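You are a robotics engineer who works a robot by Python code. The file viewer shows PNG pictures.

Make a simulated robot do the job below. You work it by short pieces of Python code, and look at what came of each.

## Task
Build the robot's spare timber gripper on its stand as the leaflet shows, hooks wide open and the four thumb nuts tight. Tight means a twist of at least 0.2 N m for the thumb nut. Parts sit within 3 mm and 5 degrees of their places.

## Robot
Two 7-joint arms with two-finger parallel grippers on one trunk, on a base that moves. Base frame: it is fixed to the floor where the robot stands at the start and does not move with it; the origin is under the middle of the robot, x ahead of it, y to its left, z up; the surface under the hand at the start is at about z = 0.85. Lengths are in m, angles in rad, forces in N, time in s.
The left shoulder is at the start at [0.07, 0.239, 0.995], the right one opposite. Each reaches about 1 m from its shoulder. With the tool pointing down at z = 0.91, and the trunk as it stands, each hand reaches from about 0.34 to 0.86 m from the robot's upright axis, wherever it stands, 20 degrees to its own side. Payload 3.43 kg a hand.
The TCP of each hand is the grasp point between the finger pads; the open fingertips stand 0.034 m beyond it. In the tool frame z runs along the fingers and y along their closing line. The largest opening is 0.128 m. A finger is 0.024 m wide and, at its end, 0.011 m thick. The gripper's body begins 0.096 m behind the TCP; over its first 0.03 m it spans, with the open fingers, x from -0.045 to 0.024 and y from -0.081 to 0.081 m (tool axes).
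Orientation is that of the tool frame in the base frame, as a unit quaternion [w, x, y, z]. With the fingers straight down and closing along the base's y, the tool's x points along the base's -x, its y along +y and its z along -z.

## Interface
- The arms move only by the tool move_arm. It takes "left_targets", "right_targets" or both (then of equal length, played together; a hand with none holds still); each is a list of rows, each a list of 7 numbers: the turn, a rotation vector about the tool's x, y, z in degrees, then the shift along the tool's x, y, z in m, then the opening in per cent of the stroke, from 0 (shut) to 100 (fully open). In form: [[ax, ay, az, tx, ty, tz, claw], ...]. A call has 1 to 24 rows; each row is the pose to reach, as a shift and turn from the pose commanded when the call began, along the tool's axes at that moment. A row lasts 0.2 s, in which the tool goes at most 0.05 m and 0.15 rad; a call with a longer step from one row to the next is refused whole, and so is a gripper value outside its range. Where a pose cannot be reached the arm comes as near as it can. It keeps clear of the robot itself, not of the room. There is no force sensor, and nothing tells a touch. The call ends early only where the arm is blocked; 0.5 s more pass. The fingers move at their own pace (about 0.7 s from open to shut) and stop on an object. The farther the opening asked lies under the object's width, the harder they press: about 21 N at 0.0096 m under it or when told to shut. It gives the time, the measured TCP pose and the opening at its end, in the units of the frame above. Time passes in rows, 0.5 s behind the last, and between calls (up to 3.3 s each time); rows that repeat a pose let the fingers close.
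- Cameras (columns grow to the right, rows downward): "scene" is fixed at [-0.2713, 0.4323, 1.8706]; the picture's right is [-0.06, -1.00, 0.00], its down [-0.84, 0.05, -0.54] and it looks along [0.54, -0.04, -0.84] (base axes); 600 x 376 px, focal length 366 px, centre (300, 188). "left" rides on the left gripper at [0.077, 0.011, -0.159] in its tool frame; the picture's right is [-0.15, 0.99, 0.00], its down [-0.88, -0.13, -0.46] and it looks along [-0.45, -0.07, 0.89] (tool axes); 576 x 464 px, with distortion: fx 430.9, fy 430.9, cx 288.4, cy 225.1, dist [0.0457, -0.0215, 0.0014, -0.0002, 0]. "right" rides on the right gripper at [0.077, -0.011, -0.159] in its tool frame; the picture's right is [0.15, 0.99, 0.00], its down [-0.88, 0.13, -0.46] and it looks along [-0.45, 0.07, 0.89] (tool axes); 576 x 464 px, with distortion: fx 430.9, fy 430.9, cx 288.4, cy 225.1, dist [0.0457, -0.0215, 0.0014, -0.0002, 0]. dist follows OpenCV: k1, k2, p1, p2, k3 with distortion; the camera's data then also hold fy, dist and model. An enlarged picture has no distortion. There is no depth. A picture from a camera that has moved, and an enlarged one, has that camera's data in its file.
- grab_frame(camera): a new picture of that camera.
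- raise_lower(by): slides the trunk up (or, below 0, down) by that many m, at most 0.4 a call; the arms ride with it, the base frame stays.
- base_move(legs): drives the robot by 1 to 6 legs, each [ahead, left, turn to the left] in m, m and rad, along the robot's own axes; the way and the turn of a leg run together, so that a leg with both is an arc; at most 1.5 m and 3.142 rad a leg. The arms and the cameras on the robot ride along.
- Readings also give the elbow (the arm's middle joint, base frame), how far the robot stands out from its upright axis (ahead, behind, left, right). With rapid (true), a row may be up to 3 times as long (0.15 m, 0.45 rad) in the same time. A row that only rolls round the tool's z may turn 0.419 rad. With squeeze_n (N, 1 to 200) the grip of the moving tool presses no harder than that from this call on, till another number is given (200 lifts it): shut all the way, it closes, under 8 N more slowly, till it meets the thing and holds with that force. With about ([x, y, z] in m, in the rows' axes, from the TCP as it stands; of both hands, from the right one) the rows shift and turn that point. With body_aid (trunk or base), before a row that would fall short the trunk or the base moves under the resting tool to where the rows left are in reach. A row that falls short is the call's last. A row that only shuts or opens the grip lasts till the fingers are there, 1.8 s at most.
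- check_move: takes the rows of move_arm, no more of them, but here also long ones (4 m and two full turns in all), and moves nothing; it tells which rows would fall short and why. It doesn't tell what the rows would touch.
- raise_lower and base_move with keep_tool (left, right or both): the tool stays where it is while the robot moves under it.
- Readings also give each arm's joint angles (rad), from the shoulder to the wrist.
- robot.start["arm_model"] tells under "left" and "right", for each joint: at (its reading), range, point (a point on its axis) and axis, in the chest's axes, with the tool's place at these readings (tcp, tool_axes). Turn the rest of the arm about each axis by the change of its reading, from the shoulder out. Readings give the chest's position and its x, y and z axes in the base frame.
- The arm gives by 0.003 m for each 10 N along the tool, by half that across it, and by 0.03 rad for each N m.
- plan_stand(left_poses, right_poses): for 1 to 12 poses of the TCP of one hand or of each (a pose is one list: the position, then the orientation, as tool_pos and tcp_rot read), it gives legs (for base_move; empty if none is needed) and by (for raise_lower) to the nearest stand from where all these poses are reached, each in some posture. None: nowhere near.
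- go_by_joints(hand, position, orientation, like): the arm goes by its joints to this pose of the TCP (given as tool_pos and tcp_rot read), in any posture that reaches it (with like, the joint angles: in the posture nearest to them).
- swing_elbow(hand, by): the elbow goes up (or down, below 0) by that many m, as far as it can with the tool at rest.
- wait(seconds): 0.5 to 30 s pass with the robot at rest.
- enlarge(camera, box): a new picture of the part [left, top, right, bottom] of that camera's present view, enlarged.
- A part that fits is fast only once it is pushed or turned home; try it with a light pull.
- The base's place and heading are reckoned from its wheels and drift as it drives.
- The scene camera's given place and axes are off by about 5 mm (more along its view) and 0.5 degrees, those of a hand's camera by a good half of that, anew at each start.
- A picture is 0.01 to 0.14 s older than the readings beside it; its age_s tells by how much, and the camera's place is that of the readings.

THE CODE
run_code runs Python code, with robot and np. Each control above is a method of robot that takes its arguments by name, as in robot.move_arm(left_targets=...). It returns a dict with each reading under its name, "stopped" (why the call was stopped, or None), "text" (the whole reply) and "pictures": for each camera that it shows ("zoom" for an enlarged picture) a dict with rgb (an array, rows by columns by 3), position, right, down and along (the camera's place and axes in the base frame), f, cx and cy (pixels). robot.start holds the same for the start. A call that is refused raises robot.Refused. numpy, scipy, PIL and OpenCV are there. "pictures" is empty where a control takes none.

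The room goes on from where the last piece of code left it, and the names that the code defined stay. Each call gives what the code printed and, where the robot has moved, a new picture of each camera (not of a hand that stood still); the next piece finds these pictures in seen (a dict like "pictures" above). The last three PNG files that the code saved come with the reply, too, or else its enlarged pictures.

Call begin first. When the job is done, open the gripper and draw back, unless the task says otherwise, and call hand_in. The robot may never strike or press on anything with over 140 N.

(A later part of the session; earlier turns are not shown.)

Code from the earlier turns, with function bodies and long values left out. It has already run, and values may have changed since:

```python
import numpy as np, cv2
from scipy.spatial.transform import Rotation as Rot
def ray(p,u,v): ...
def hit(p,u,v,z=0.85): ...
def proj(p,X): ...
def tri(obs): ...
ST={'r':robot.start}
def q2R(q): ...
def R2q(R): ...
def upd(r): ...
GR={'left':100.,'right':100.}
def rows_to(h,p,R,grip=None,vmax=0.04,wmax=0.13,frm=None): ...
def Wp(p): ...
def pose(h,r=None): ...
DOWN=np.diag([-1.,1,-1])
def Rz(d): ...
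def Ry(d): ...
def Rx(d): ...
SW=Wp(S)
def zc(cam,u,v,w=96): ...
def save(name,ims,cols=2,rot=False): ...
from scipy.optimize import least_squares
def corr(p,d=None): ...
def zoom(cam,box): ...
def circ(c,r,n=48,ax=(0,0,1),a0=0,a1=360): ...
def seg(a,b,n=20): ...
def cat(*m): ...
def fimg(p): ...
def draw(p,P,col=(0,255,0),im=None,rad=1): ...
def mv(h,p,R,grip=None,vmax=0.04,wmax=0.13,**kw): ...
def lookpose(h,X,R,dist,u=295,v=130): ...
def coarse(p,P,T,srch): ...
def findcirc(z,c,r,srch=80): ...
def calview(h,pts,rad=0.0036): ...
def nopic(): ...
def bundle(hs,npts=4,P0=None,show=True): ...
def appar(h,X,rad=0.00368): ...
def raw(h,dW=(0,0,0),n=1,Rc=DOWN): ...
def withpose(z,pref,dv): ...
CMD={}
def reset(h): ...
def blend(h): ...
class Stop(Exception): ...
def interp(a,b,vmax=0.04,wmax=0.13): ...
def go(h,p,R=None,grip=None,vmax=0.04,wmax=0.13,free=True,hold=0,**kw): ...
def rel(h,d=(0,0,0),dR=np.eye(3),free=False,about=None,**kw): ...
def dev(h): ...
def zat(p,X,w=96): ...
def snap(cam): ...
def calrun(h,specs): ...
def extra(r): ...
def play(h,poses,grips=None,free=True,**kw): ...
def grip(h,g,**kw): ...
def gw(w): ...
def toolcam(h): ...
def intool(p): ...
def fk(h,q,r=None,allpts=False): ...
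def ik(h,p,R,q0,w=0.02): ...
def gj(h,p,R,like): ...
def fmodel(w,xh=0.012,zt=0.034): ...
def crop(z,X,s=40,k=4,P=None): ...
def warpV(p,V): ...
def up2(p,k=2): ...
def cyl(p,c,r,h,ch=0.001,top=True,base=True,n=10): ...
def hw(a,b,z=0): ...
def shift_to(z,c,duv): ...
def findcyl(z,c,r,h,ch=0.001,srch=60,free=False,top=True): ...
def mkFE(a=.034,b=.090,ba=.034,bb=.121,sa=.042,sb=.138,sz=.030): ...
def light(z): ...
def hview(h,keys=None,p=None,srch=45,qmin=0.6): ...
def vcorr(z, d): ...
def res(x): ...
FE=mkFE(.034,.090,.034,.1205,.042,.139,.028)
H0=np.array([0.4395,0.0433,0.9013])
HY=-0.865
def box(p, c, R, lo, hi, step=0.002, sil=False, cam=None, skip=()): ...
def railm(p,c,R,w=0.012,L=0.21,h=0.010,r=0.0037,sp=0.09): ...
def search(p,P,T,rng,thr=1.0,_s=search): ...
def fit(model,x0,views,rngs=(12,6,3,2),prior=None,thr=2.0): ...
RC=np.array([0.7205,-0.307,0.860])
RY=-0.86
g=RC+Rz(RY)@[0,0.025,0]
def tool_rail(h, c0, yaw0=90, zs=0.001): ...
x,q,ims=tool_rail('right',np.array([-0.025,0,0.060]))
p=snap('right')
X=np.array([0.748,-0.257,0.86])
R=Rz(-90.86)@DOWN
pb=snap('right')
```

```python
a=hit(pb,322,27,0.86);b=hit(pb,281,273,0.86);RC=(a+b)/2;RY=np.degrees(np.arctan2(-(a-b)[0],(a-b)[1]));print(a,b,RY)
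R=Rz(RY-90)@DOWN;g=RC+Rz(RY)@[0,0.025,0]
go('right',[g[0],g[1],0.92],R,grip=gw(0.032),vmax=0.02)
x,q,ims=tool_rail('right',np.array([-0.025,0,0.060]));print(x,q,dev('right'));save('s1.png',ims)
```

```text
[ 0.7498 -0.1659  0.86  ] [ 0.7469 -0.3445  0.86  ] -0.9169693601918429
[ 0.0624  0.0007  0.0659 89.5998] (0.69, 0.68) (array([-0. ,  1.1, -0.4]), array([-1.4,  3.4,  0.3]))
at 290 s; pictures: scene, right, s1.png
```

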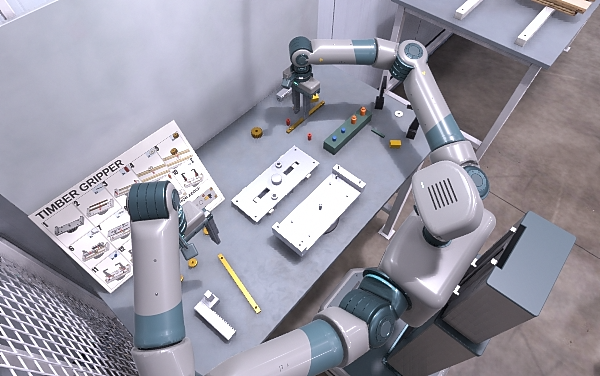

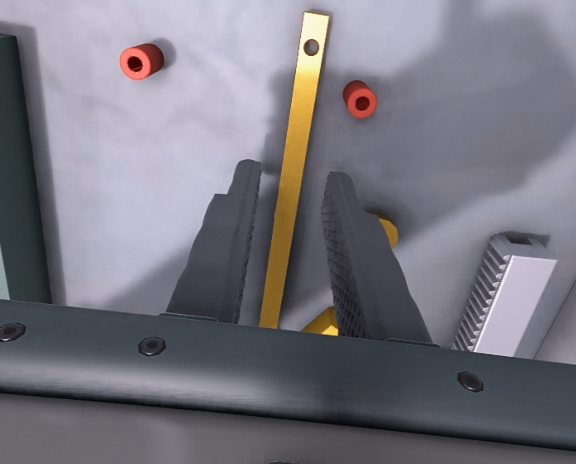

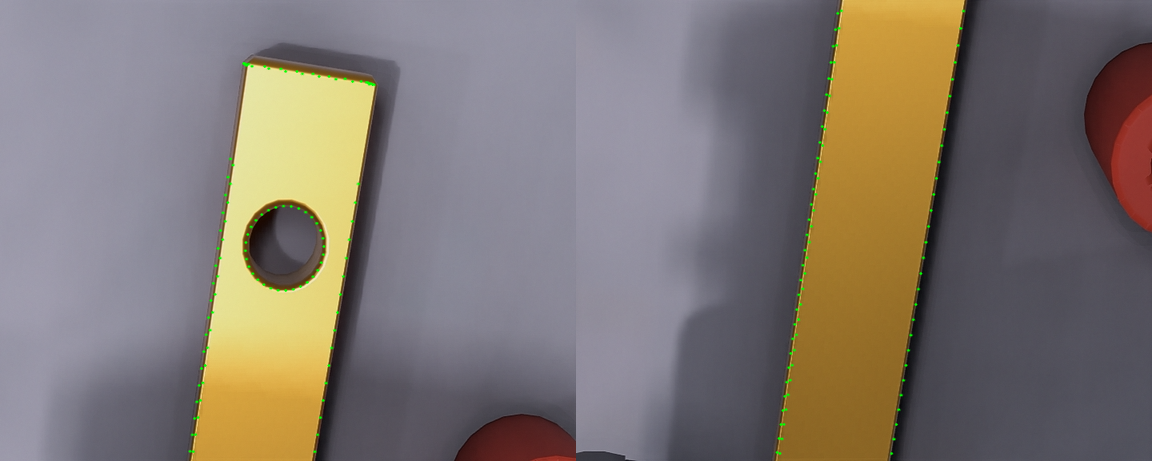

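```python
rel('right',[0.0005,0,-0.034],vmax=0.012);print(dev('right'))
print(grip('right',0),dev('right'))
def tool_rail(h,hx=0.063,zt=0.026):
    p=snap(h);pt=intool(p);Rr=lambda a:Rz(a)@np.diag([1.,-1,-1])
    zs_=[intool(zc(h,*proj(pt,[s,0,zt])[0],110)) for s in (hx,hx-0.04)]
    c,r_,q0=findcirc(zs_[0],np.array([hx,0,zt]),0.0039,60)
    m=lambda x,p:box(p,[x[0],x[1],zt],Rr(x[2]),[-x[3]/2,-0.12,-0.01],[x[3]/2,0.013,0],step=(1,100,1),sil=True)
    x,q=fit(m,[c[0],c[1],90,0.012],zs_,prior=[1e-5,1,10,1])
    return c,r_,q0,x,q,[draw(z,cat(m(x,z),circ(c,r_))[0]) for z in zs_]
o=tool_rail('right');print(o[:5])
rel('right',[0,0,0.04],vmax=0.012)
o=tool_rail('right');print(o[:5],ST['r']['right_grip_width']);save('s1.png',o[5]+[zc('scene',305,112,70)],cols=3)
```

```text
(array([-0.9,  2.3, -0.1]), array([-1.4,  3.4,  0.3]))
0.0115 (array([-0.6,  2.2,  0. ]), array([-0.3,  6. ,  0.3]))
(array([ 0.0627, -0.0001,  0.026 ]), np.float64(0.0038352136416271126), (0.25, 1.0), array([ 0.0627,  0.0002, 89.7014,  0.0112]), (0.57, 0.77))
(array([ 0.0627, -0.0001,  0.026 ]), np.float64(0.0038325042784396707), (0.21, 1.0), array([ 0.0627,  0.0001, 90.0081,  0.0111]), (0.1, 0.95)) 0.0115
at 293 s; pictures: scene, right, s1.png
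```

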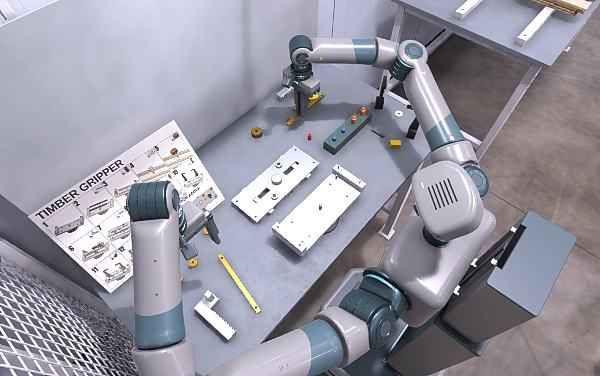

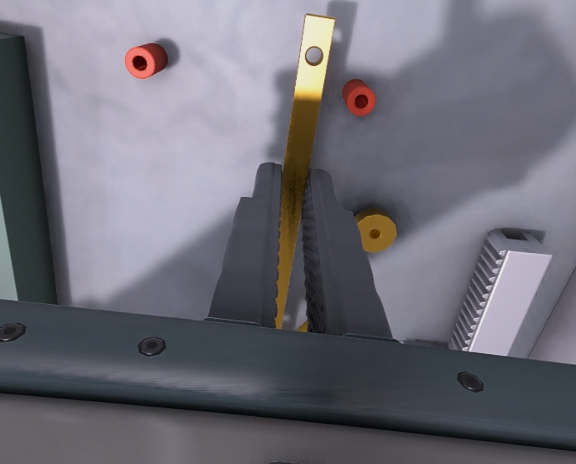

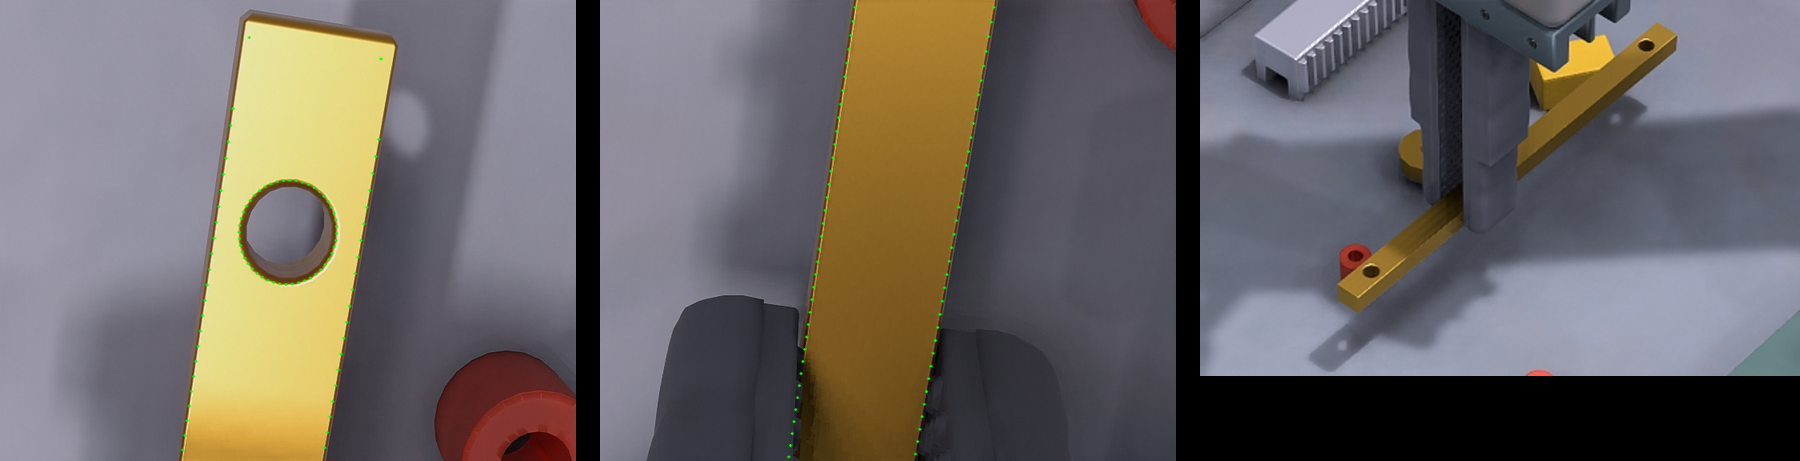

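```python
def camtool(p):
    t,Rc=toolcam(p['cam']);Rw=np.stack([p['right'],p['down'],p['along']],1);Rt=Rw@Rc.T;return p['position']-Rt@t,Rt
def pnp(p,ob,pts=None,sig=0.7):
    pt=lambda k:(pts[k] if pts and k in pts else hw(FE[k][0],FE[k][1],FE[k][2]+FE[k][4]/2))
    def res(d):
        r=[(proj(vcorr(z,d),pt(k))[0]-uv)/sig for k,z,uv,_ in ob];return np.concatenate(r+[d/np.array([.001]*3+[.003]*3)])
    s=least_squares(res,np.zeros(6),x_scale=1e-3,loss='soft_l1');return s.x,s.fun[:-6]*sig
def loc(h,keys=None,show=True,qmin=0.6):
    p=snap(h);ob=hview(h,keys,p,qmin=qmin);d,r=pnp(p,ob);pc=vcorr(p,d)
    if show: print('loc',[(o[0],o[3]) for o in ob],'res',np.round(r,1),'d',np.round(d*1e3,1))
    LAST['p']=pc;LAST['d']=d;return camtool(pc)
LAST={}
def toH(X): return Rz(HY).T@(np.array(X)-H0)
def zc2(p,X,w=96):
    # enlarged picture with the corrected view pose
    z=zat(p,X,w);return vcorr(z,LAST['d'])
R=Rz(HY-90)@DOWN;hole=np.array([0.0627,-0.0001,0.036])
tgt=hw(0.034,0.09,0.012)-R@hole
c=CMD['right'][0];go('right',[c[0],c[1],1.01],R);go('right',[tgt[0],tgt[1],1.01],R);go('right',tgt,R,vmax=0.02)
t,Rt=loc('right',['sh','fl','bfl','fr','sbl','sfl'])
print('hole',toH(t+Rt@hole)*1e3,'far',toH(t+Rt@(hole-[0.18,0,0]))*1e3)
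z=zc2(LAST['p'],t+Rt@hole);save('s1.png',[draw(z,circ(hw(.034,.09,.008),.002)[0])])
```

```text
loc [('sh', 0.87), ('fl', 0.76)] res [-0.  -0.1 -0.   0.1] d [-0.1 -0.7 -0.5 -0.7  0.2  0.4]
hole [33.3894 90.6048 11.1775] far [ 33.1926 -89.3935  11.9302]
at 299 s; pictures: scene, right, s1.png
```

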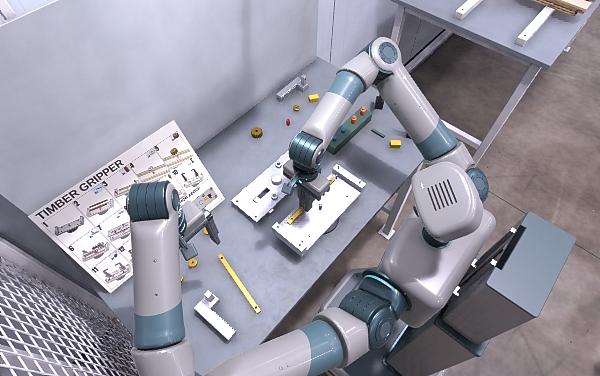

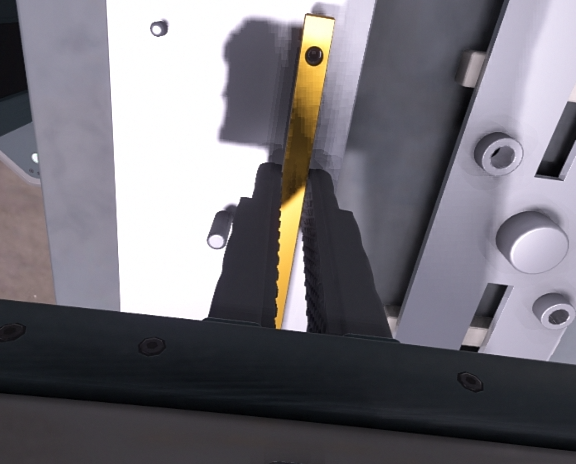

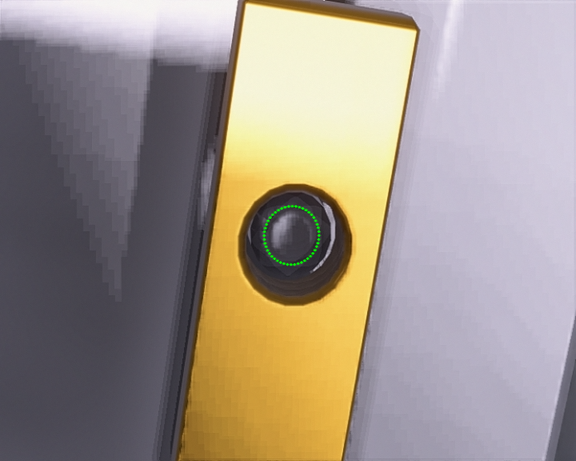

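```python
def relH(h,dmm,yaw=0,**kw): return rel(h,Rz(HY)@(np.array(dmm,float)*1e-3),Rz(yaw),**kw)
def railpos(h,keys,hole,L=0.18):
    t,Rt=loc(h,keys,show=False);a,b=toH(t+Rt@hole)*1e3,toH(t+Rt@(hole-[L,0,0]))*1e3;print('near',a,'far',b,dev(h));return a,b
relH('right',[0.7,-0.6,-1.5]);railpos('right',['sh','fl'],hole)
relH('right',[0,0,-5],vmax=0.0025);railpos('right',['sh','fl'],hole)
relH('right',[0,0,-6],vmax=0.003);railpos('right',['sh','fl'],hole)
save('s1.png',[zc('scene',318,200,110)])
```

```text
near [33.4053 89.3294  9.5915] far [ 33.2185 -90.6697  10.1356] (array([-0.8,  0.7, -0.5]), array([-3.4, -1.4, -0.6]))
near [33.9724 89.9527  5.2844] far [ 33.855  -90.0447   6.2484] (array([-0.1,  1.8, -0.4]), array([-3.4, -1.4, -0.6]))
near [33.6317 90.0599 -0.1092] far [ 33.5998 -89.9387   0.5977] (array([-1.1,  1.6,  1.2]), array([-1.5, -0.6, -0.6]))
at 301 s; pictures: scene, right, s1.png
```

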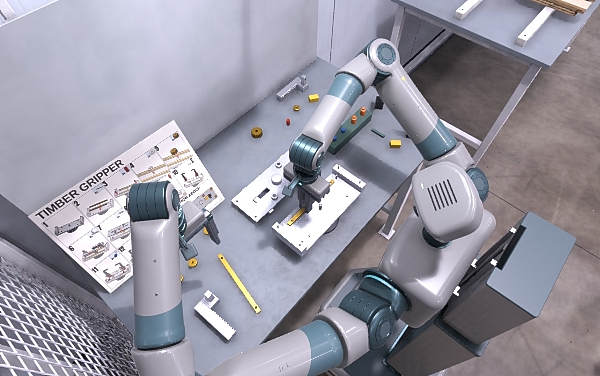

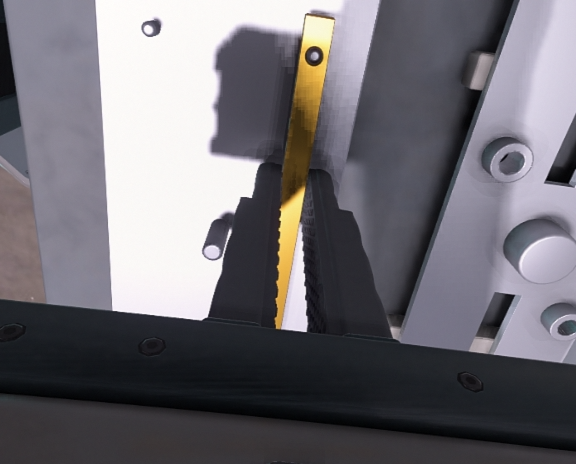

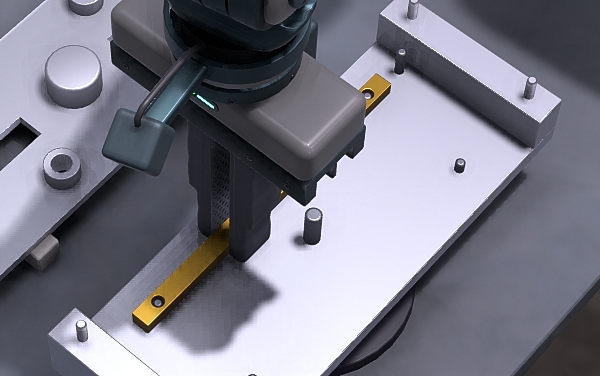

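```python
relH('right',[0,0,-2]);railpos('right',['sh','fl'],hole)
relH('right',[0,0,2]);grip('right',gw(0.024));relH('right',[0,0,60],vmax=0.02)
go('right',[0.55,-0.22,1.06],Rz(-45)@DOWN,grip=100)
X=np.array([0.475,0.35,0.86]);R=Rz(180-180)@DOWN
go('left',lookpose('left',X,R,0.30,v=165),R);pb=snap('left');print(ST['r']['stands out'],ST['r']['left_joint angles']);nopic()
```

```text
near [33.6608 90.2232 -0.1106] far [ 33.5937 -89.7756   0.5584] (array([-1.1,  1.8,  3.2]), array([-1.5, -0.6, -0.6]))
[0.543, 0.299, 0.698, 0.583] [2.519, 1.161, -1.955, 2.251, 2.157, -1.731, 1.068]
at 307 s; pictures: scene, right, left
```

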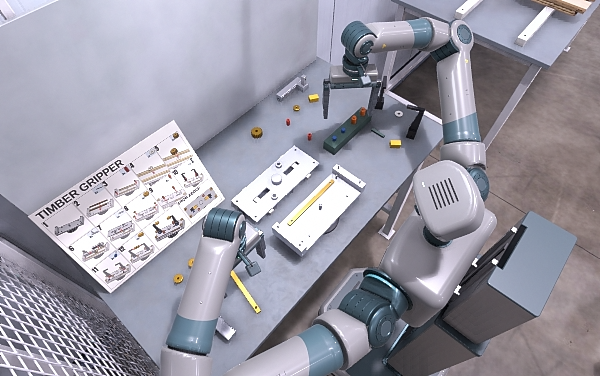

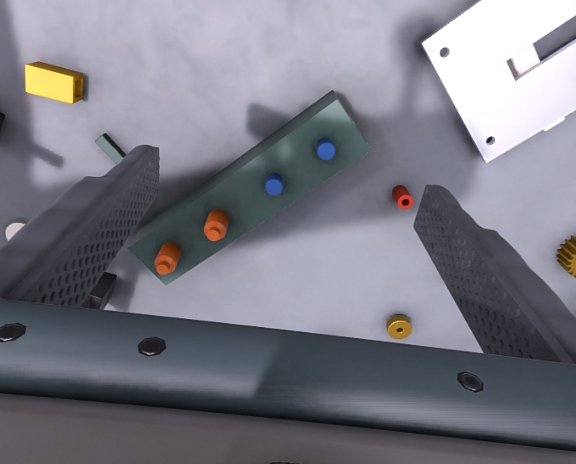

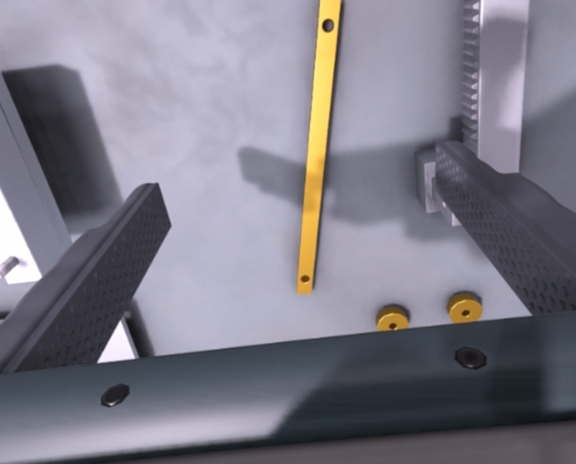

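```python
a=hit(pb,328,26,0.86);b=hit(pb,305,279,0.86);RC=(a+b)/2;RY=np.degrees(np.arctan2((b-a)[1],(b-a)[0]));print(a,b,RY,np.linalg.norm(a-b))
R=Rz(RY)@DOWN;g=RC+Rz(RY)@[-0.025,0,0]
go('left',[g[0],g[1],0.92],R,grip=gw(0.032),vmax=0.02)
o=tool_rail('left',0.064,0.060);print(o[:5],dev('left'),ST['r']['stands out'],ST['r']['left_joint angles']);save('s1.png',o[5])
```

```text
[0.3933 0.3751 0.86  ] [0.5688 0.3386 0.86  ] -11.75008652250928 0.17924800154941772
(array([0.0656, 0.0002, 0.06  ]), np.float64(0.0038493329252112635), (0.23, 0.98), array([ 0.0656,  0.0003, 90.0058,  0.0114]), (0.04, 0.95)) (array([-0.2,  0.3, -0.6]), array([ 2.5,  0.7, -0.1])) [0.543, 0.299, 0.713, 0.583] [2.389, 1.243, -1.97, 2.335, 2.011, -1.677, 0.859]
at 308 s; pictures: scene, left, s1.png
```

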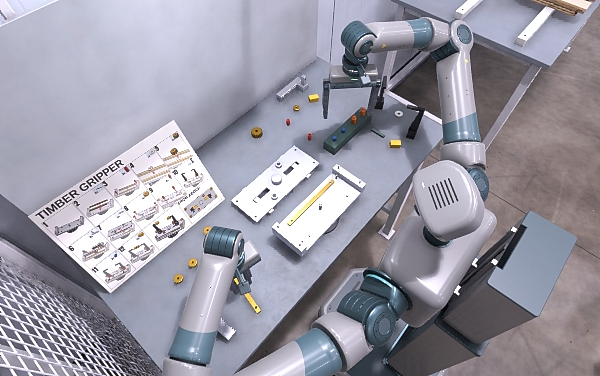

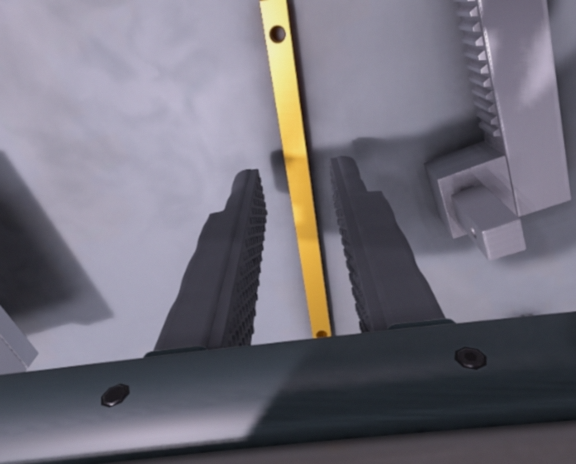

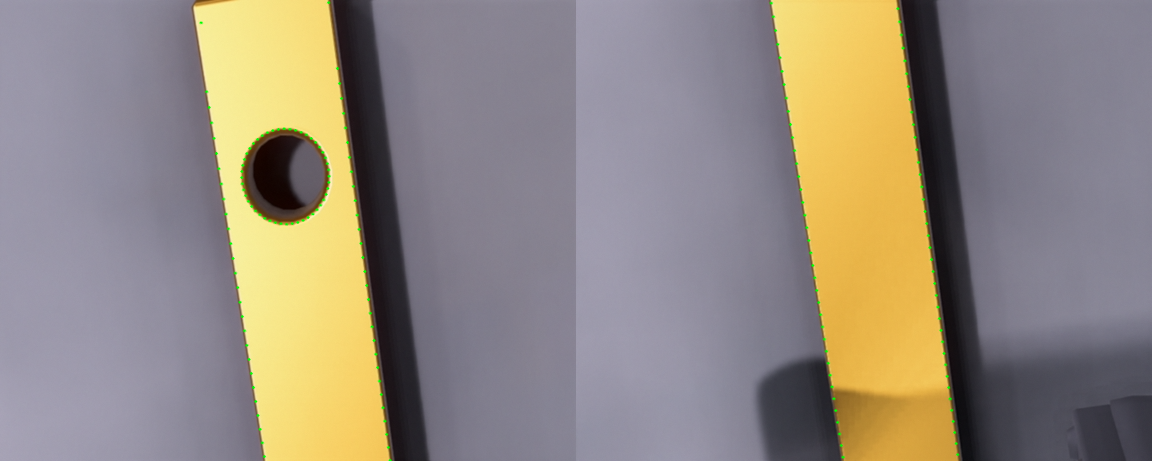

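```python
def chk(h,p,R):
    P=interp(CMD[h],(p,R),0.15,0.4)[:24];p0,R0=CMD[h]
    rows=[list(map(float,Rot.from_matrix(R0.T@R_).as_rotvec(degrees=True)))+list(map(float,R0.T@(p_-p0)))+[float(GR[h])] for p_,R_ in P]
    r=robot.check_move(**{h+'_targets':rows});print(r['text'])
def relT(h,dmm,**kw): return rel(h,CMD[h][1]@(np.array(dmm,float)*1e-3),**kw)
relT('left',[4,0.2,0]);rel('left',[0,0,-0.034],vmax=0.012);print(dev('left'))
print(grip('left',0),dev('left'))
rel('left',[0,0,0.03],vmax=0.012);rel('left',[0,0,0.09])
o=tool_rail('left',0.0615);print(o[:5],ST['r']['left_grip_width']);save('s1.png',o[5])
hole=o[0]+[0,0,0.01];R=Rz(HY-90)@DOWN;tgt=hw(-0.034,0.09,0.012)-R@hole
chk('left',[tgt[0],tgt[1],1.0],R)
```

```text
(array([ 0.3, -0.7,  0.3]), array([ 2.5,  0.7, -0.1]))
0.0114 (array([ 0.5, -0.8, -0.1]), array([ 2.5,  0.7, -0.1]))
(array([ 0.0621, -0.0005,  0.026 ]), np.float64(0.003657470866993521), (0.59, 0.65), array([ 0.0621, -0.0003, 89.8279,  0.0113]), (0.05, 0.94)) 0.0114
every row is in reach
at 313 s; pictures: scene, left, s1.png
```

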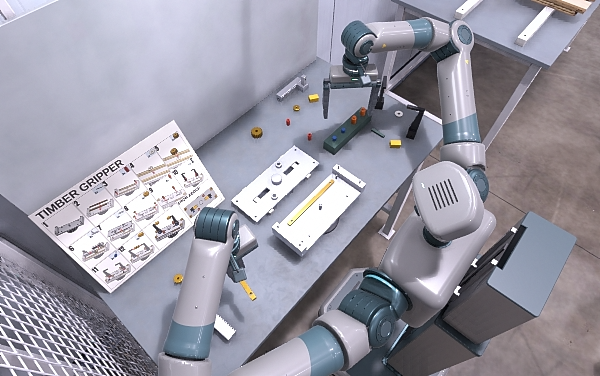

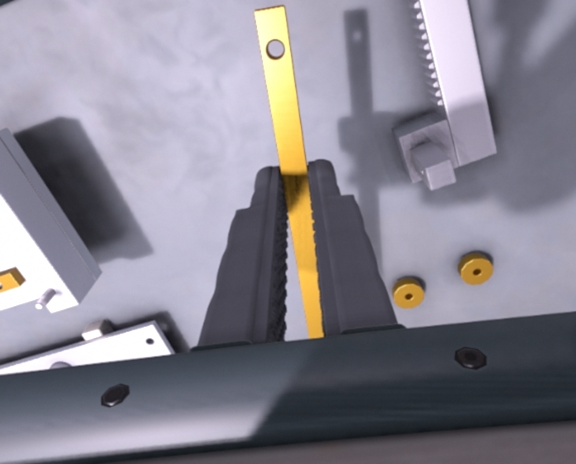

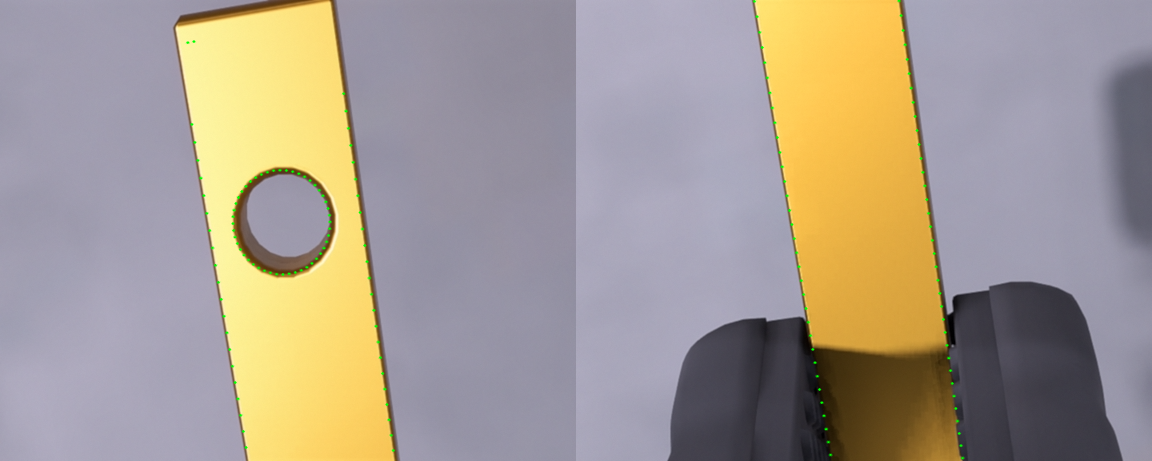

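```python
hole=np.array([0.0621,-0.0003,0.036]);far=np.array([0.0621-0.18,0.0002,0.036])
tgt=hw(-0.034,0.09,0.012)-R@hole
go('left',[tgt[0],tgt[1],1.01],R);go('left',tgt,R,vmax=0.02)
def locrail(h):
    p=snap(h);ob=hview(h,['sh'],p);X=hw(0.034,0.09,0.010);z=zat(p,X);c,r_,q=findcirc(z,X,0.0038,40)
    ob.append(('h',light(z),proj(z,c)[0],q[1]));d,r=pnp(p,ob,{'h':X});LAST['p']=vcorr(p,d);LAST['d']=d;t,Rt=camtool(LAST['p'])
    print([(o[0],o[3]) for o in ob],'near',toH(t+Rt@hole)*1e3,'far',toH(t+Rt@far)*1e3,dev(h));return t,Rt
t,Rt=locrail('left')
z=zc2(LAST['p'],t+Rt@hole);save('s1.png',[draw(z,circ(hw(-.034,.09,.008),.002)[0]),zc('scene',318,205,110)])
```

```text
[('h', 1.0)] near [-34.3634  89.4187  11.1982] far [-34.677  -90.5816  10.9865] (array([-0.1, -0.2, -1.1]), array([ 2.1, -5.1, -3. ]))
at 318 s; pictures: scene, left, s1.png
```

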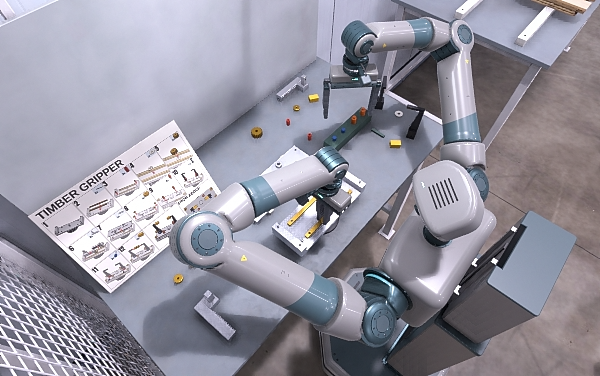

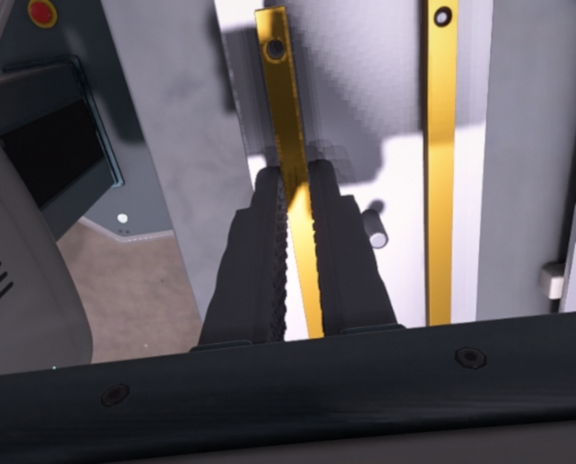

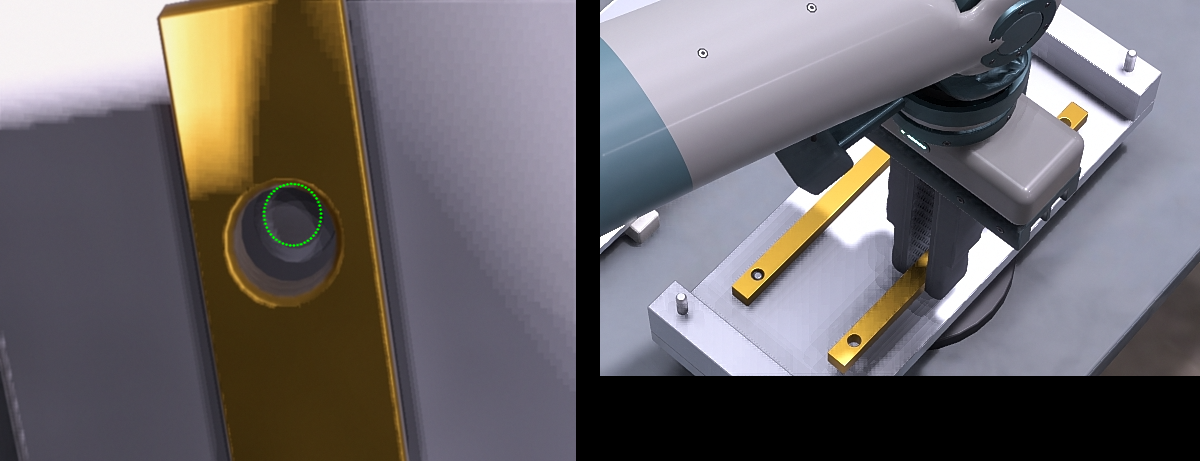

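```python
relH('left',[0.4,0.4,-1.5]);locrail('left')
relH('left',[0,0,-5],vmax=0.0025);locrail('left')
relH('left',[0,0,-6],vmax=0.003);locrail('left')
save('s1.png',[zc('scene',318,205,110)])
```

```text
[('h', 1.0)] near [-33.3803  89.7742   9.6754] far [-33.5173 -90.2256   9.1418] (array([-0.8, -0.3,  0.4]), array([ 2.1, -5.1, -3. ]))
[('h', 1.0)] near [-33.5752  90.1904   5.758 ] far [-33.63   -89.8095   5.2174] (array([-0. ,  1.3, -0.3]), array([ 3.2, -2.5, -2.2]))
[('h', 1.0)] near [-33.4552  90.1491   0.3091] far [-33.3399 -89.8515   0.2768] (array([0.4, 0.5, 1.9]), array([ 2.4, -0.6, -2.2]))
at 320 s; pictures: scene, left, s1.png
```

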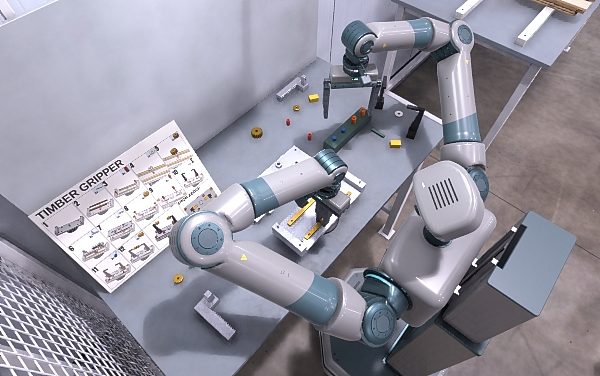

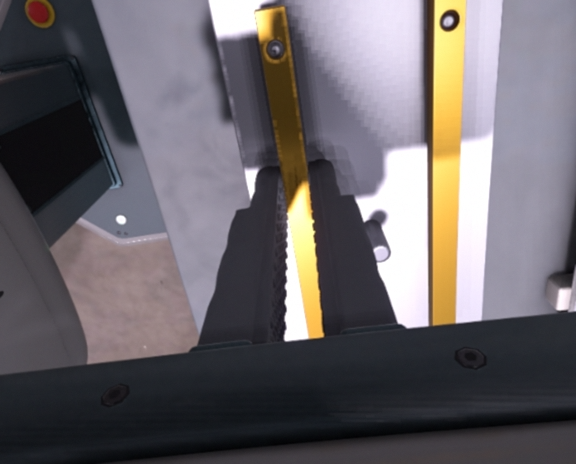

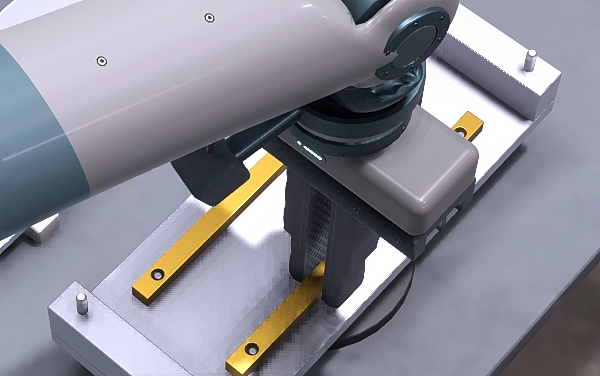

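```python
relH('left',[0,0,-2]);relH('left',[0,0,2]);grip('left',gw(0.024));relH('left',[0,0,70],vmax=0.02)
go('left',[0.56,0.36,1.08],Rz(-20)@DOWN,grip=100)
ZT=0.850
X=np.array([0.72,-0.18,0.86]);R=Rz(-90)@Ry(-15)@DOWN
go('right',lookpose('right',X,R,0.27,v=120),R);p=snap('right')
def tube(p,c,r,h,ri,n=12):
    return cat(cyl(p,c,r,h,ch=0,n=n),circ(np.array(c)+[0,0,h],ri,24))
def findtube(z,c,r,h,ri,srch=80,free=False):
    c=np.array(c,float);d,s=coarse(z,*tube(z,c,r,h,ri),srch);c=shift_to(z,c,d)
    if free:
        x,q=fit(lambda x,p:tube(p,[x[0],x[1],c[2]],*x[2:]),[c[0],c[1],r,h,ri],[z],rngs=(15,10,5,3,2));return np.array([x[0],x[1],c[2]]),x[2:],q
    x,q=fit(lambda x,p:tube(p,[x[0],x[1],c[2]],r,h,ri),c[:2],[z],rngs=(6,3,2));return np.array([x[0],x[1],c[2]]),q
ims=[];BUM=[]
for c in ([0.668,-0.183,ZT],[0.775,-0.188,ZT]):
    z=zat(p,np.array(c)+[0,0,0.01]);c,x,q=findtube(z,c,0.0065,0.022,0.0035,free=True);print(c,x,q);BUM.append(c);ims.append(draw(z,tube(z,c,*x)[0]))
save('s1.png',ims)
```

```text
[ 0.6713 -0.1814  0.85  ] [0.0069 0.0239 0.0033] (0.12, 0.93)
[ 0.777  -0.1849  0.85  ] [0.0069 0.0239 0.0033] (0.13, 0.94)
at 328 s; pictures: scene, right, left, s1.png
```

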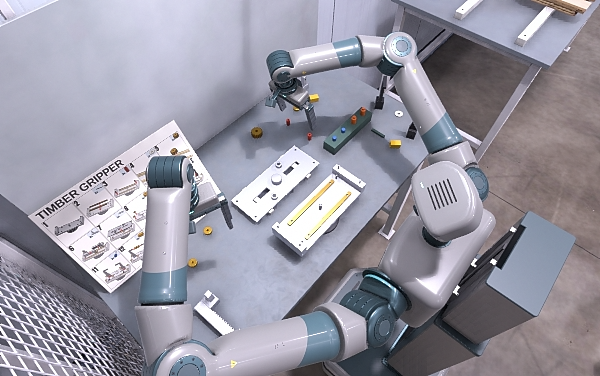

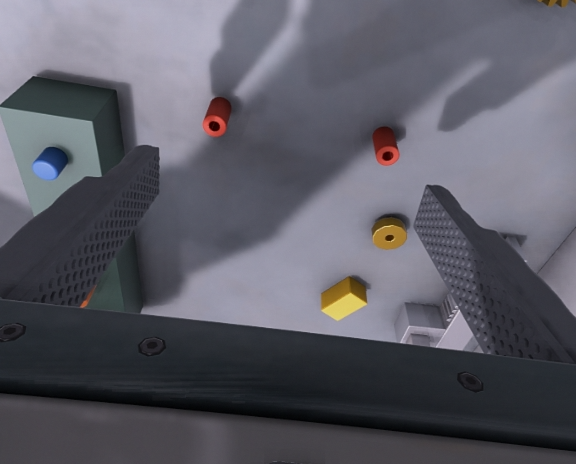

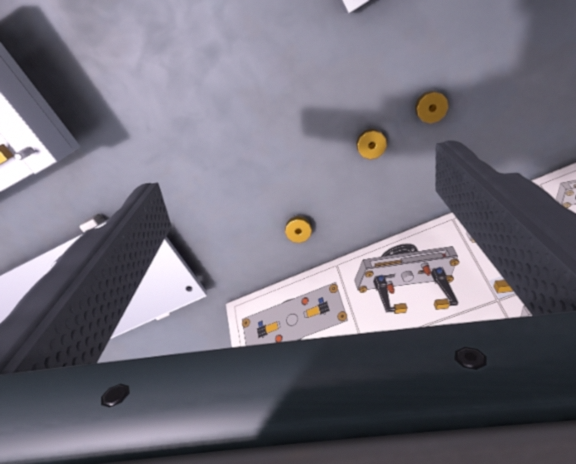

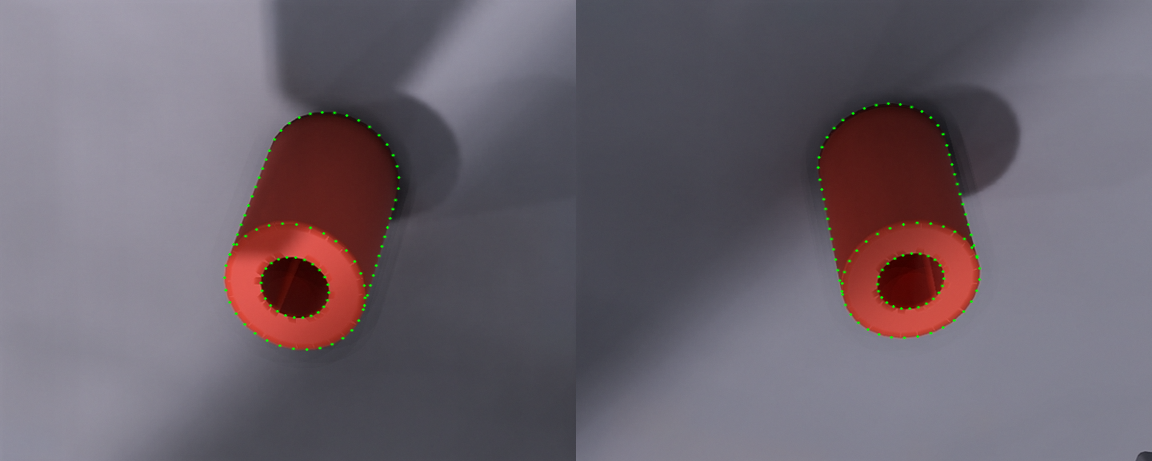

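```python
def flip(p):
    # view in upright tool axes: x = -tool x, y = tool y, z = -tool z (as the table axes at yaw 0)
    q=intool(p)
    for k in ('position','right','down','along'): q[k]=DOWN@q[k]
    return q
def tz(h,X,w=96):
    # enlarged picture at a point given in upright tool axes
    p0=dict(PIC[h]);return flip(zc(h,*proj(flip(p0),X)[0],w))
PIC={h:light(snap(h)) for h in ('left','right')}
def relU(h,dmm,**kw): return rel(h,CMD[h][1]@DOWN@(np.array(dmm,float)*1e-3),**kw)
def hover(h,c,yaw,off,zg,up,opening,r,hh,ri,fn=None):
    R=Rz(yaw)@DOWN;g=np.array(c)-Rz(yaw)@np.array([off,0,0]);g[2]=zg+up
    go(h,g,R,grip=gw(opening),vmax=0.03)
    c0=np.array([off,0,c[2]-zg-up]);z=tz(h,c0+[0,0,hh/2]);c2,q=(fn or findtube)(z,c0,r,hh,ri)
    print('hover',c2*1e3,q);return (c2-c0)*1e3,q,draw(z,tube(z,c2,r,hh,ri)[0])
e,q,im=hover('right',BUM[0],HY-90,0.0055,0.896,0.025,0.030,0.0069,0.024,0.0033)
assert q[1]>0.5 and np.linalg.norm(e)<4
relU('right',[e[0],e[1],0]);rel('right',[0,0,-0.025],vmax=0.012);print(grip('right',0),dev('right'))
rel('right',[0,0,0.03],vmax=0.015)
c0=np.array([0.0055,0,-0.046]);z=tz('right',c0+[0,0,0.012]);cb,q=findtube(z,c0,0.0069,0.024,0.0033,30);print(cb*1e3,q)
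save('s1.png',[im,draw(z,tube(z,cb,0.0069,0.024,0.0033)[0])])
```

```text
hover [  7.066    0.0918 -71.    ] (0.56, 0.78)
0.0125 (array([-0.9,  1.2, -1.1]), array([-3.3,  3.2, -3.2]))
[  5.0692   0.0601 -46.    ] (0.6, 0.57)
at 332 s; pictures: scene, right, s1.png
```

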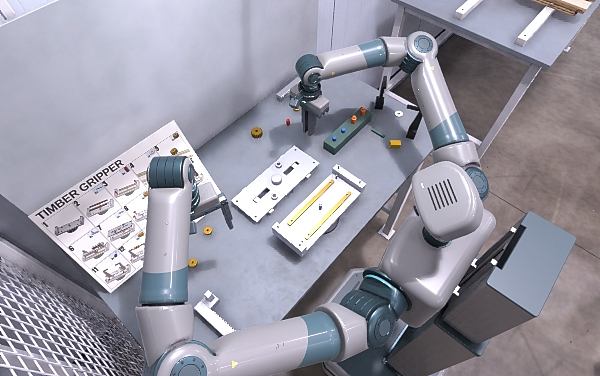

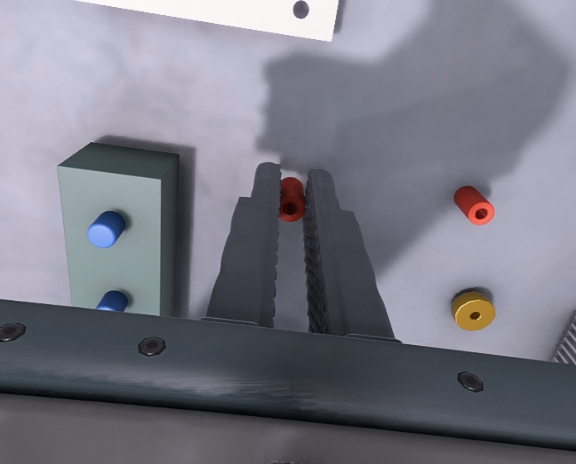

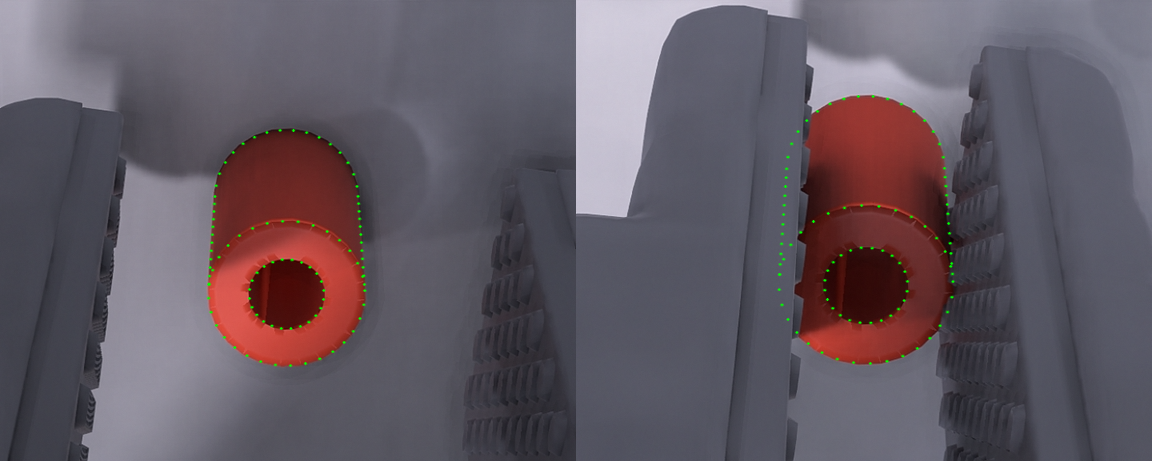

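```python
def transit(h,p,R,zs=1.01):
    c=CMD[h][0];P=interp(CMD[h],([c[0],c[1],max(zs,c[2])],CMD[h][1]));P+=interp(P[-1],([p[0],p[1],max(zs,p[2])],R));P+=interp(P[-1],(p,R),0.025);P+=[P[-1]]
    return play(h,P)
def above(h,cU,Xh,yaw,zs=1.01):
    R=Rz(yaw)@DOWN;transit(h,Xh-Rz(yaw)@cU,R,zs)
def seepeg(h,key,cU,held=None,srch=40,w=96):
    # the peg in upright tool axes, height taken from the tracked pose
    f=FE[key];p,R=CMD[h];t=pose(h)[0];p=p.copy();p[2]=0.5*(p[2]+t[2]);c0=(R@DOWN).T@(hw(*f[:3])-p)
    z=tz(h,c0+[0,0,f[4]],w)
    def m(x,pp):
        P,T=cyl(pp,[x[0],x[1],c0[2]],f[3],f[4],top=False);return P[:36],T[:36]
    d,s=coarse(z,*m(c0,z),srch);c=shift_to(z,c0,d);x,q=fit(m,c[:2],[z],rngs=(5,3,2));e=(x-cU[:2])*1e3
    im=draw(z,m(x,z)[0])
    if held is not None: im=draw(z,held(z)[0],(255,255,0),im)
    print('peg-part',np.round(e,2),q,'gap',round((cU[2]-c0[2]-f[4])*1e3,1),dev(h));return e,q,im
heldb=lambda z:tube(z,cb,0.0069,0.024,0.0033)
above('right',cb,hw(0.034,-0.1205,0.024),HY-90)
e,q,im=seepeg('right','bbr',cb,heldb);save('s1.png',[im,zc('scene',345,180,60)])
```

```text
peg-part [-1.92  0.78] (0.56, 0.64) gap 3.7 (array([-0.8,  0.1, -0.5]), array([-3.1,  2.7, -3. ]))
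at 335 s; pictures: scene, right, s1.png
```

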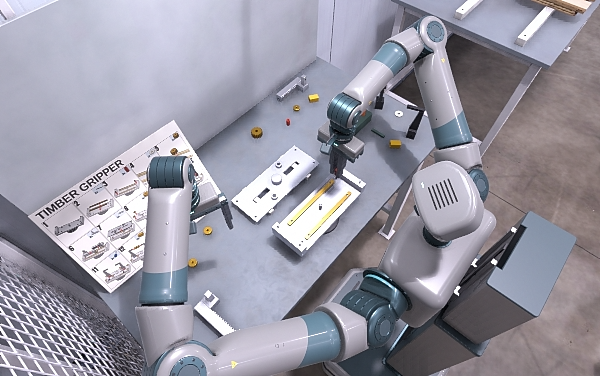

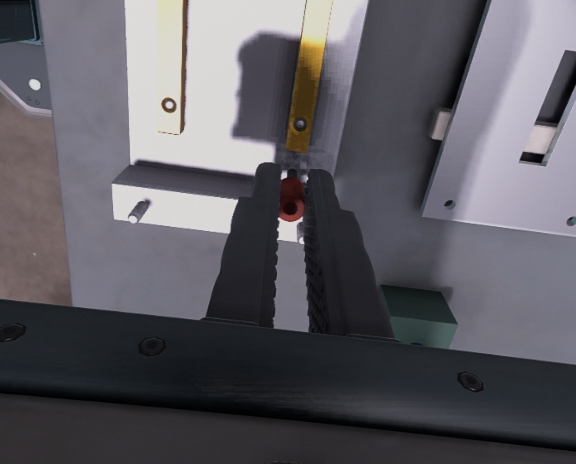

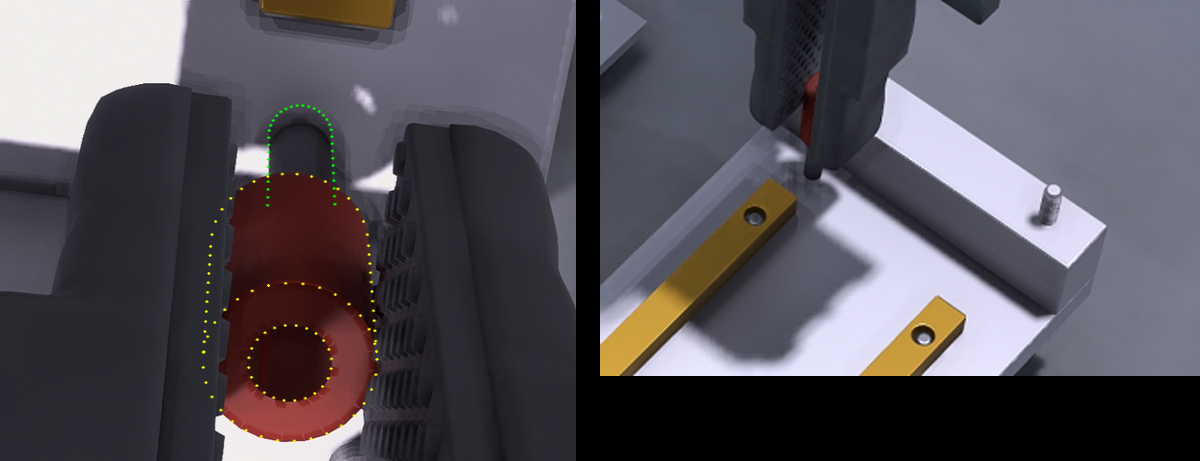

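```python
FC={'p'+k:(FE[k][0],FE[k][1],0.008,0.002) for k in ('fr','br','fl','bl')}
def loc(h,keys,show=True,qmin=0.55,srch=25,pic=False):
    p=snap(h);ob=hview(h,[k for k in keys if k in FE],p,srch=srch,qmin=qmin) if any(k in FE for k in keys) else [];pts={};ims=[]
    for k in keys:
        if k in FC:
            X=hw(*FC[k][:3]);u,v=proj(p,X)[0]
            if not(10<u<566 and 8<v<320): continue
            z=zat(p,X);c,r_,q=findcirc(z,X,FC[k][3],srch);pts[k]=X
            if pic: qq=crop(z,c,70,2);ims.append(draw(qq,circ(c,r_,24)[0]))
            if q[1]>qmin: ob.append((k,light(z),proj(z,c)[0],q[1]))
    d,r=pnp(p,ob,pts);pc=vcorr(p,d)
    if show: print('loc',[(o[0],o[3]) for o in ob],'res',np.round(r,1),'d',np.round(d*1e3,1))
    LAST.update(p=pc,d=d,ims=ims);return camtool(pc)
def where(h,cU,keys,**kw):
    t,Rt=loc(h,keys,**kw);X=toH(t+Rt@DOWN@cU)*1e3;print('part at',np.round(X,2),dev(h));return X
X=where('right',cb,['pfr','pbr','sfr'],pic=True);save('s1.png',LAST['ims'])
```

```text
loc [('sfr', 0.65), ('pfr', 0.62), ('pbr', 0.88)] res [-1.4 -0.1  1.8  2.1 -0.1 -1. ] d [-1.6 -0.2 -0.2 -4.2  0.1  0.7]
part at [  33.12 -120.85   23.72] (array([-0.8,  0.1, -0.5]), array([-3.1,  2.7, -3. ]))
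at 335 s; pictures: s1.png
```

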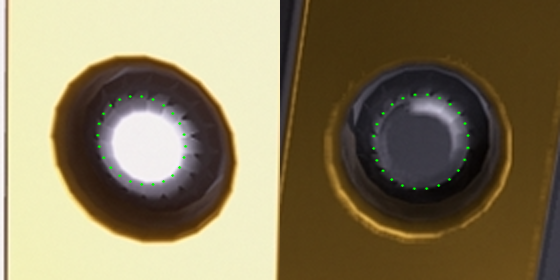

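```python
K=['pfr','pbr','sfr']
relH('right',[0.8,0.3,-2]);X=where('right',cb,K,show=False)
relH('right',[0,0,-6],vmax=0.002);X=where('right',cb,K,show=False)
if dev('right')[0][2]<2.5:
    relH('right',[0,0,-17],vmax=0.004);X=where('right',cb,K,show=False)
z=tz('right',cb+[0,0,0.012]);print(findtube(z,cb,0.0069,0.024,0.0033,30));save('s1.png',[draw(z,heldb(z)[0]),zc('scene',345,180,60)])
```

```text
part at [  33.38 -120.52   22.27] (array([-0.4, -0.8, -0.5]), array([-4.9,  2. , -3. ]))
part at [  33.72 -120.67   16.02] (array([ 0.4,  0.4, -0.3]), array([-2.3,  0.9, -3. ]))
part at [  34.16 -120.26    0.09] (array([0.1, 0.3, 1.7]), array([-1.6, -1. , -3. ]))
(array([ 0.0051,  0.0001, -0.046 ]), (0.63, 0.49))
at 338 s; pictures: scene, right, s1.png
```

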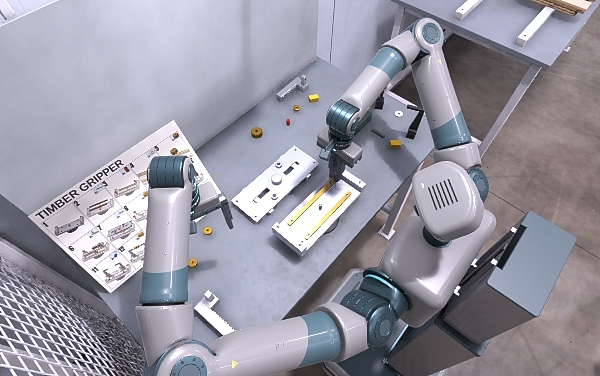

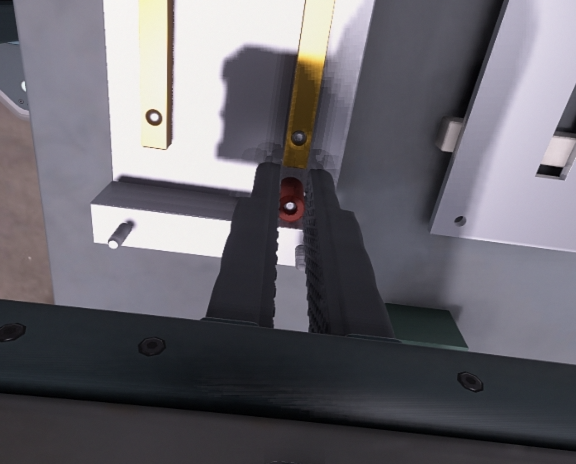

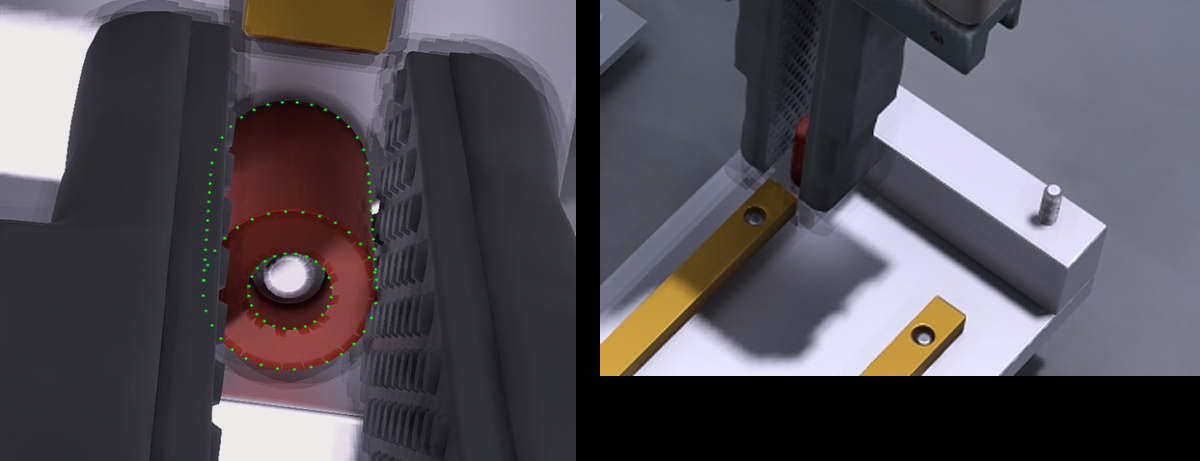

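```python
relH('right',[0,0,-1.5]);relH('right',[0,0,2]);grip('right',gw(0.024));relH('right',[0,0,50],vmax=0.02)
transit('right',np.array([BUM[1][0],BUM[1][1],0.96]),Rz(HY-90)@DOWN,0.99)
e,q,im=hover('right',BUM[1],HY-90,-0.0055,0.896,0.025,0.030,0.0069,0.024,0.0033)
assert q[1]>0.5 and np.linalg.norm(e)<4
relU('right',[e[0],e[1],0]);rel('right',[0,0,-0.025],vmax=0.012);print(grip('right',0),dev('right'))
rel('right',[0,0,0.03],vmax=0.015)
c0=np.array([-0.0055,0,-0.046]);z=tz('right',c0+[0,0,0.012]);cb,q=findtube(z,c0,0.0069,0.024,0.0033,30);print(cb*1e3,q)
above('right',cb,hw(-0.034,0.1205,0.024),HY-90)
K=['pfl','pbl','sbl','sfl'];X=where('right',cb,K,pic=True)
z2=zc2(LAST['p'],hw(-0.034,0.1205,0.024))
save('s1.png',[draw(z,tube(z,cb,0.0069,0.024,0.0033)[0]),draw(z2,cyl(z2,hw(-0.034,0.1205,0),.003,.02)[0])])
```

```text
hover [ -4.9212   0.0515 -71.    ] (0.4, 0.88)
0.0128 (array([ 1. ,  0.2, -0.3]), array([-1.9, -0.6, -2.3]))
[ -4.9856  -0.0275 -46.    ] (0.45, 0.82)
loc [('sbl', 0.75), ('sfl', 0.75), ('pfl', 0.69), ('pbl', 0.77)] res [ 0.3 -0.  -0.3 -0.3  3.4  0.3 -1.9  0.1] d [ 0.1 -0.1  0.1 -3.9 -0.6 -0.6]
part at [-35.39 120.26  24.45] (array([-0.6, -0.4, -0.3]), array([-1.7, -0.7, -2.3]))
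at 352 s; pictures: scene, right, s1.png
```

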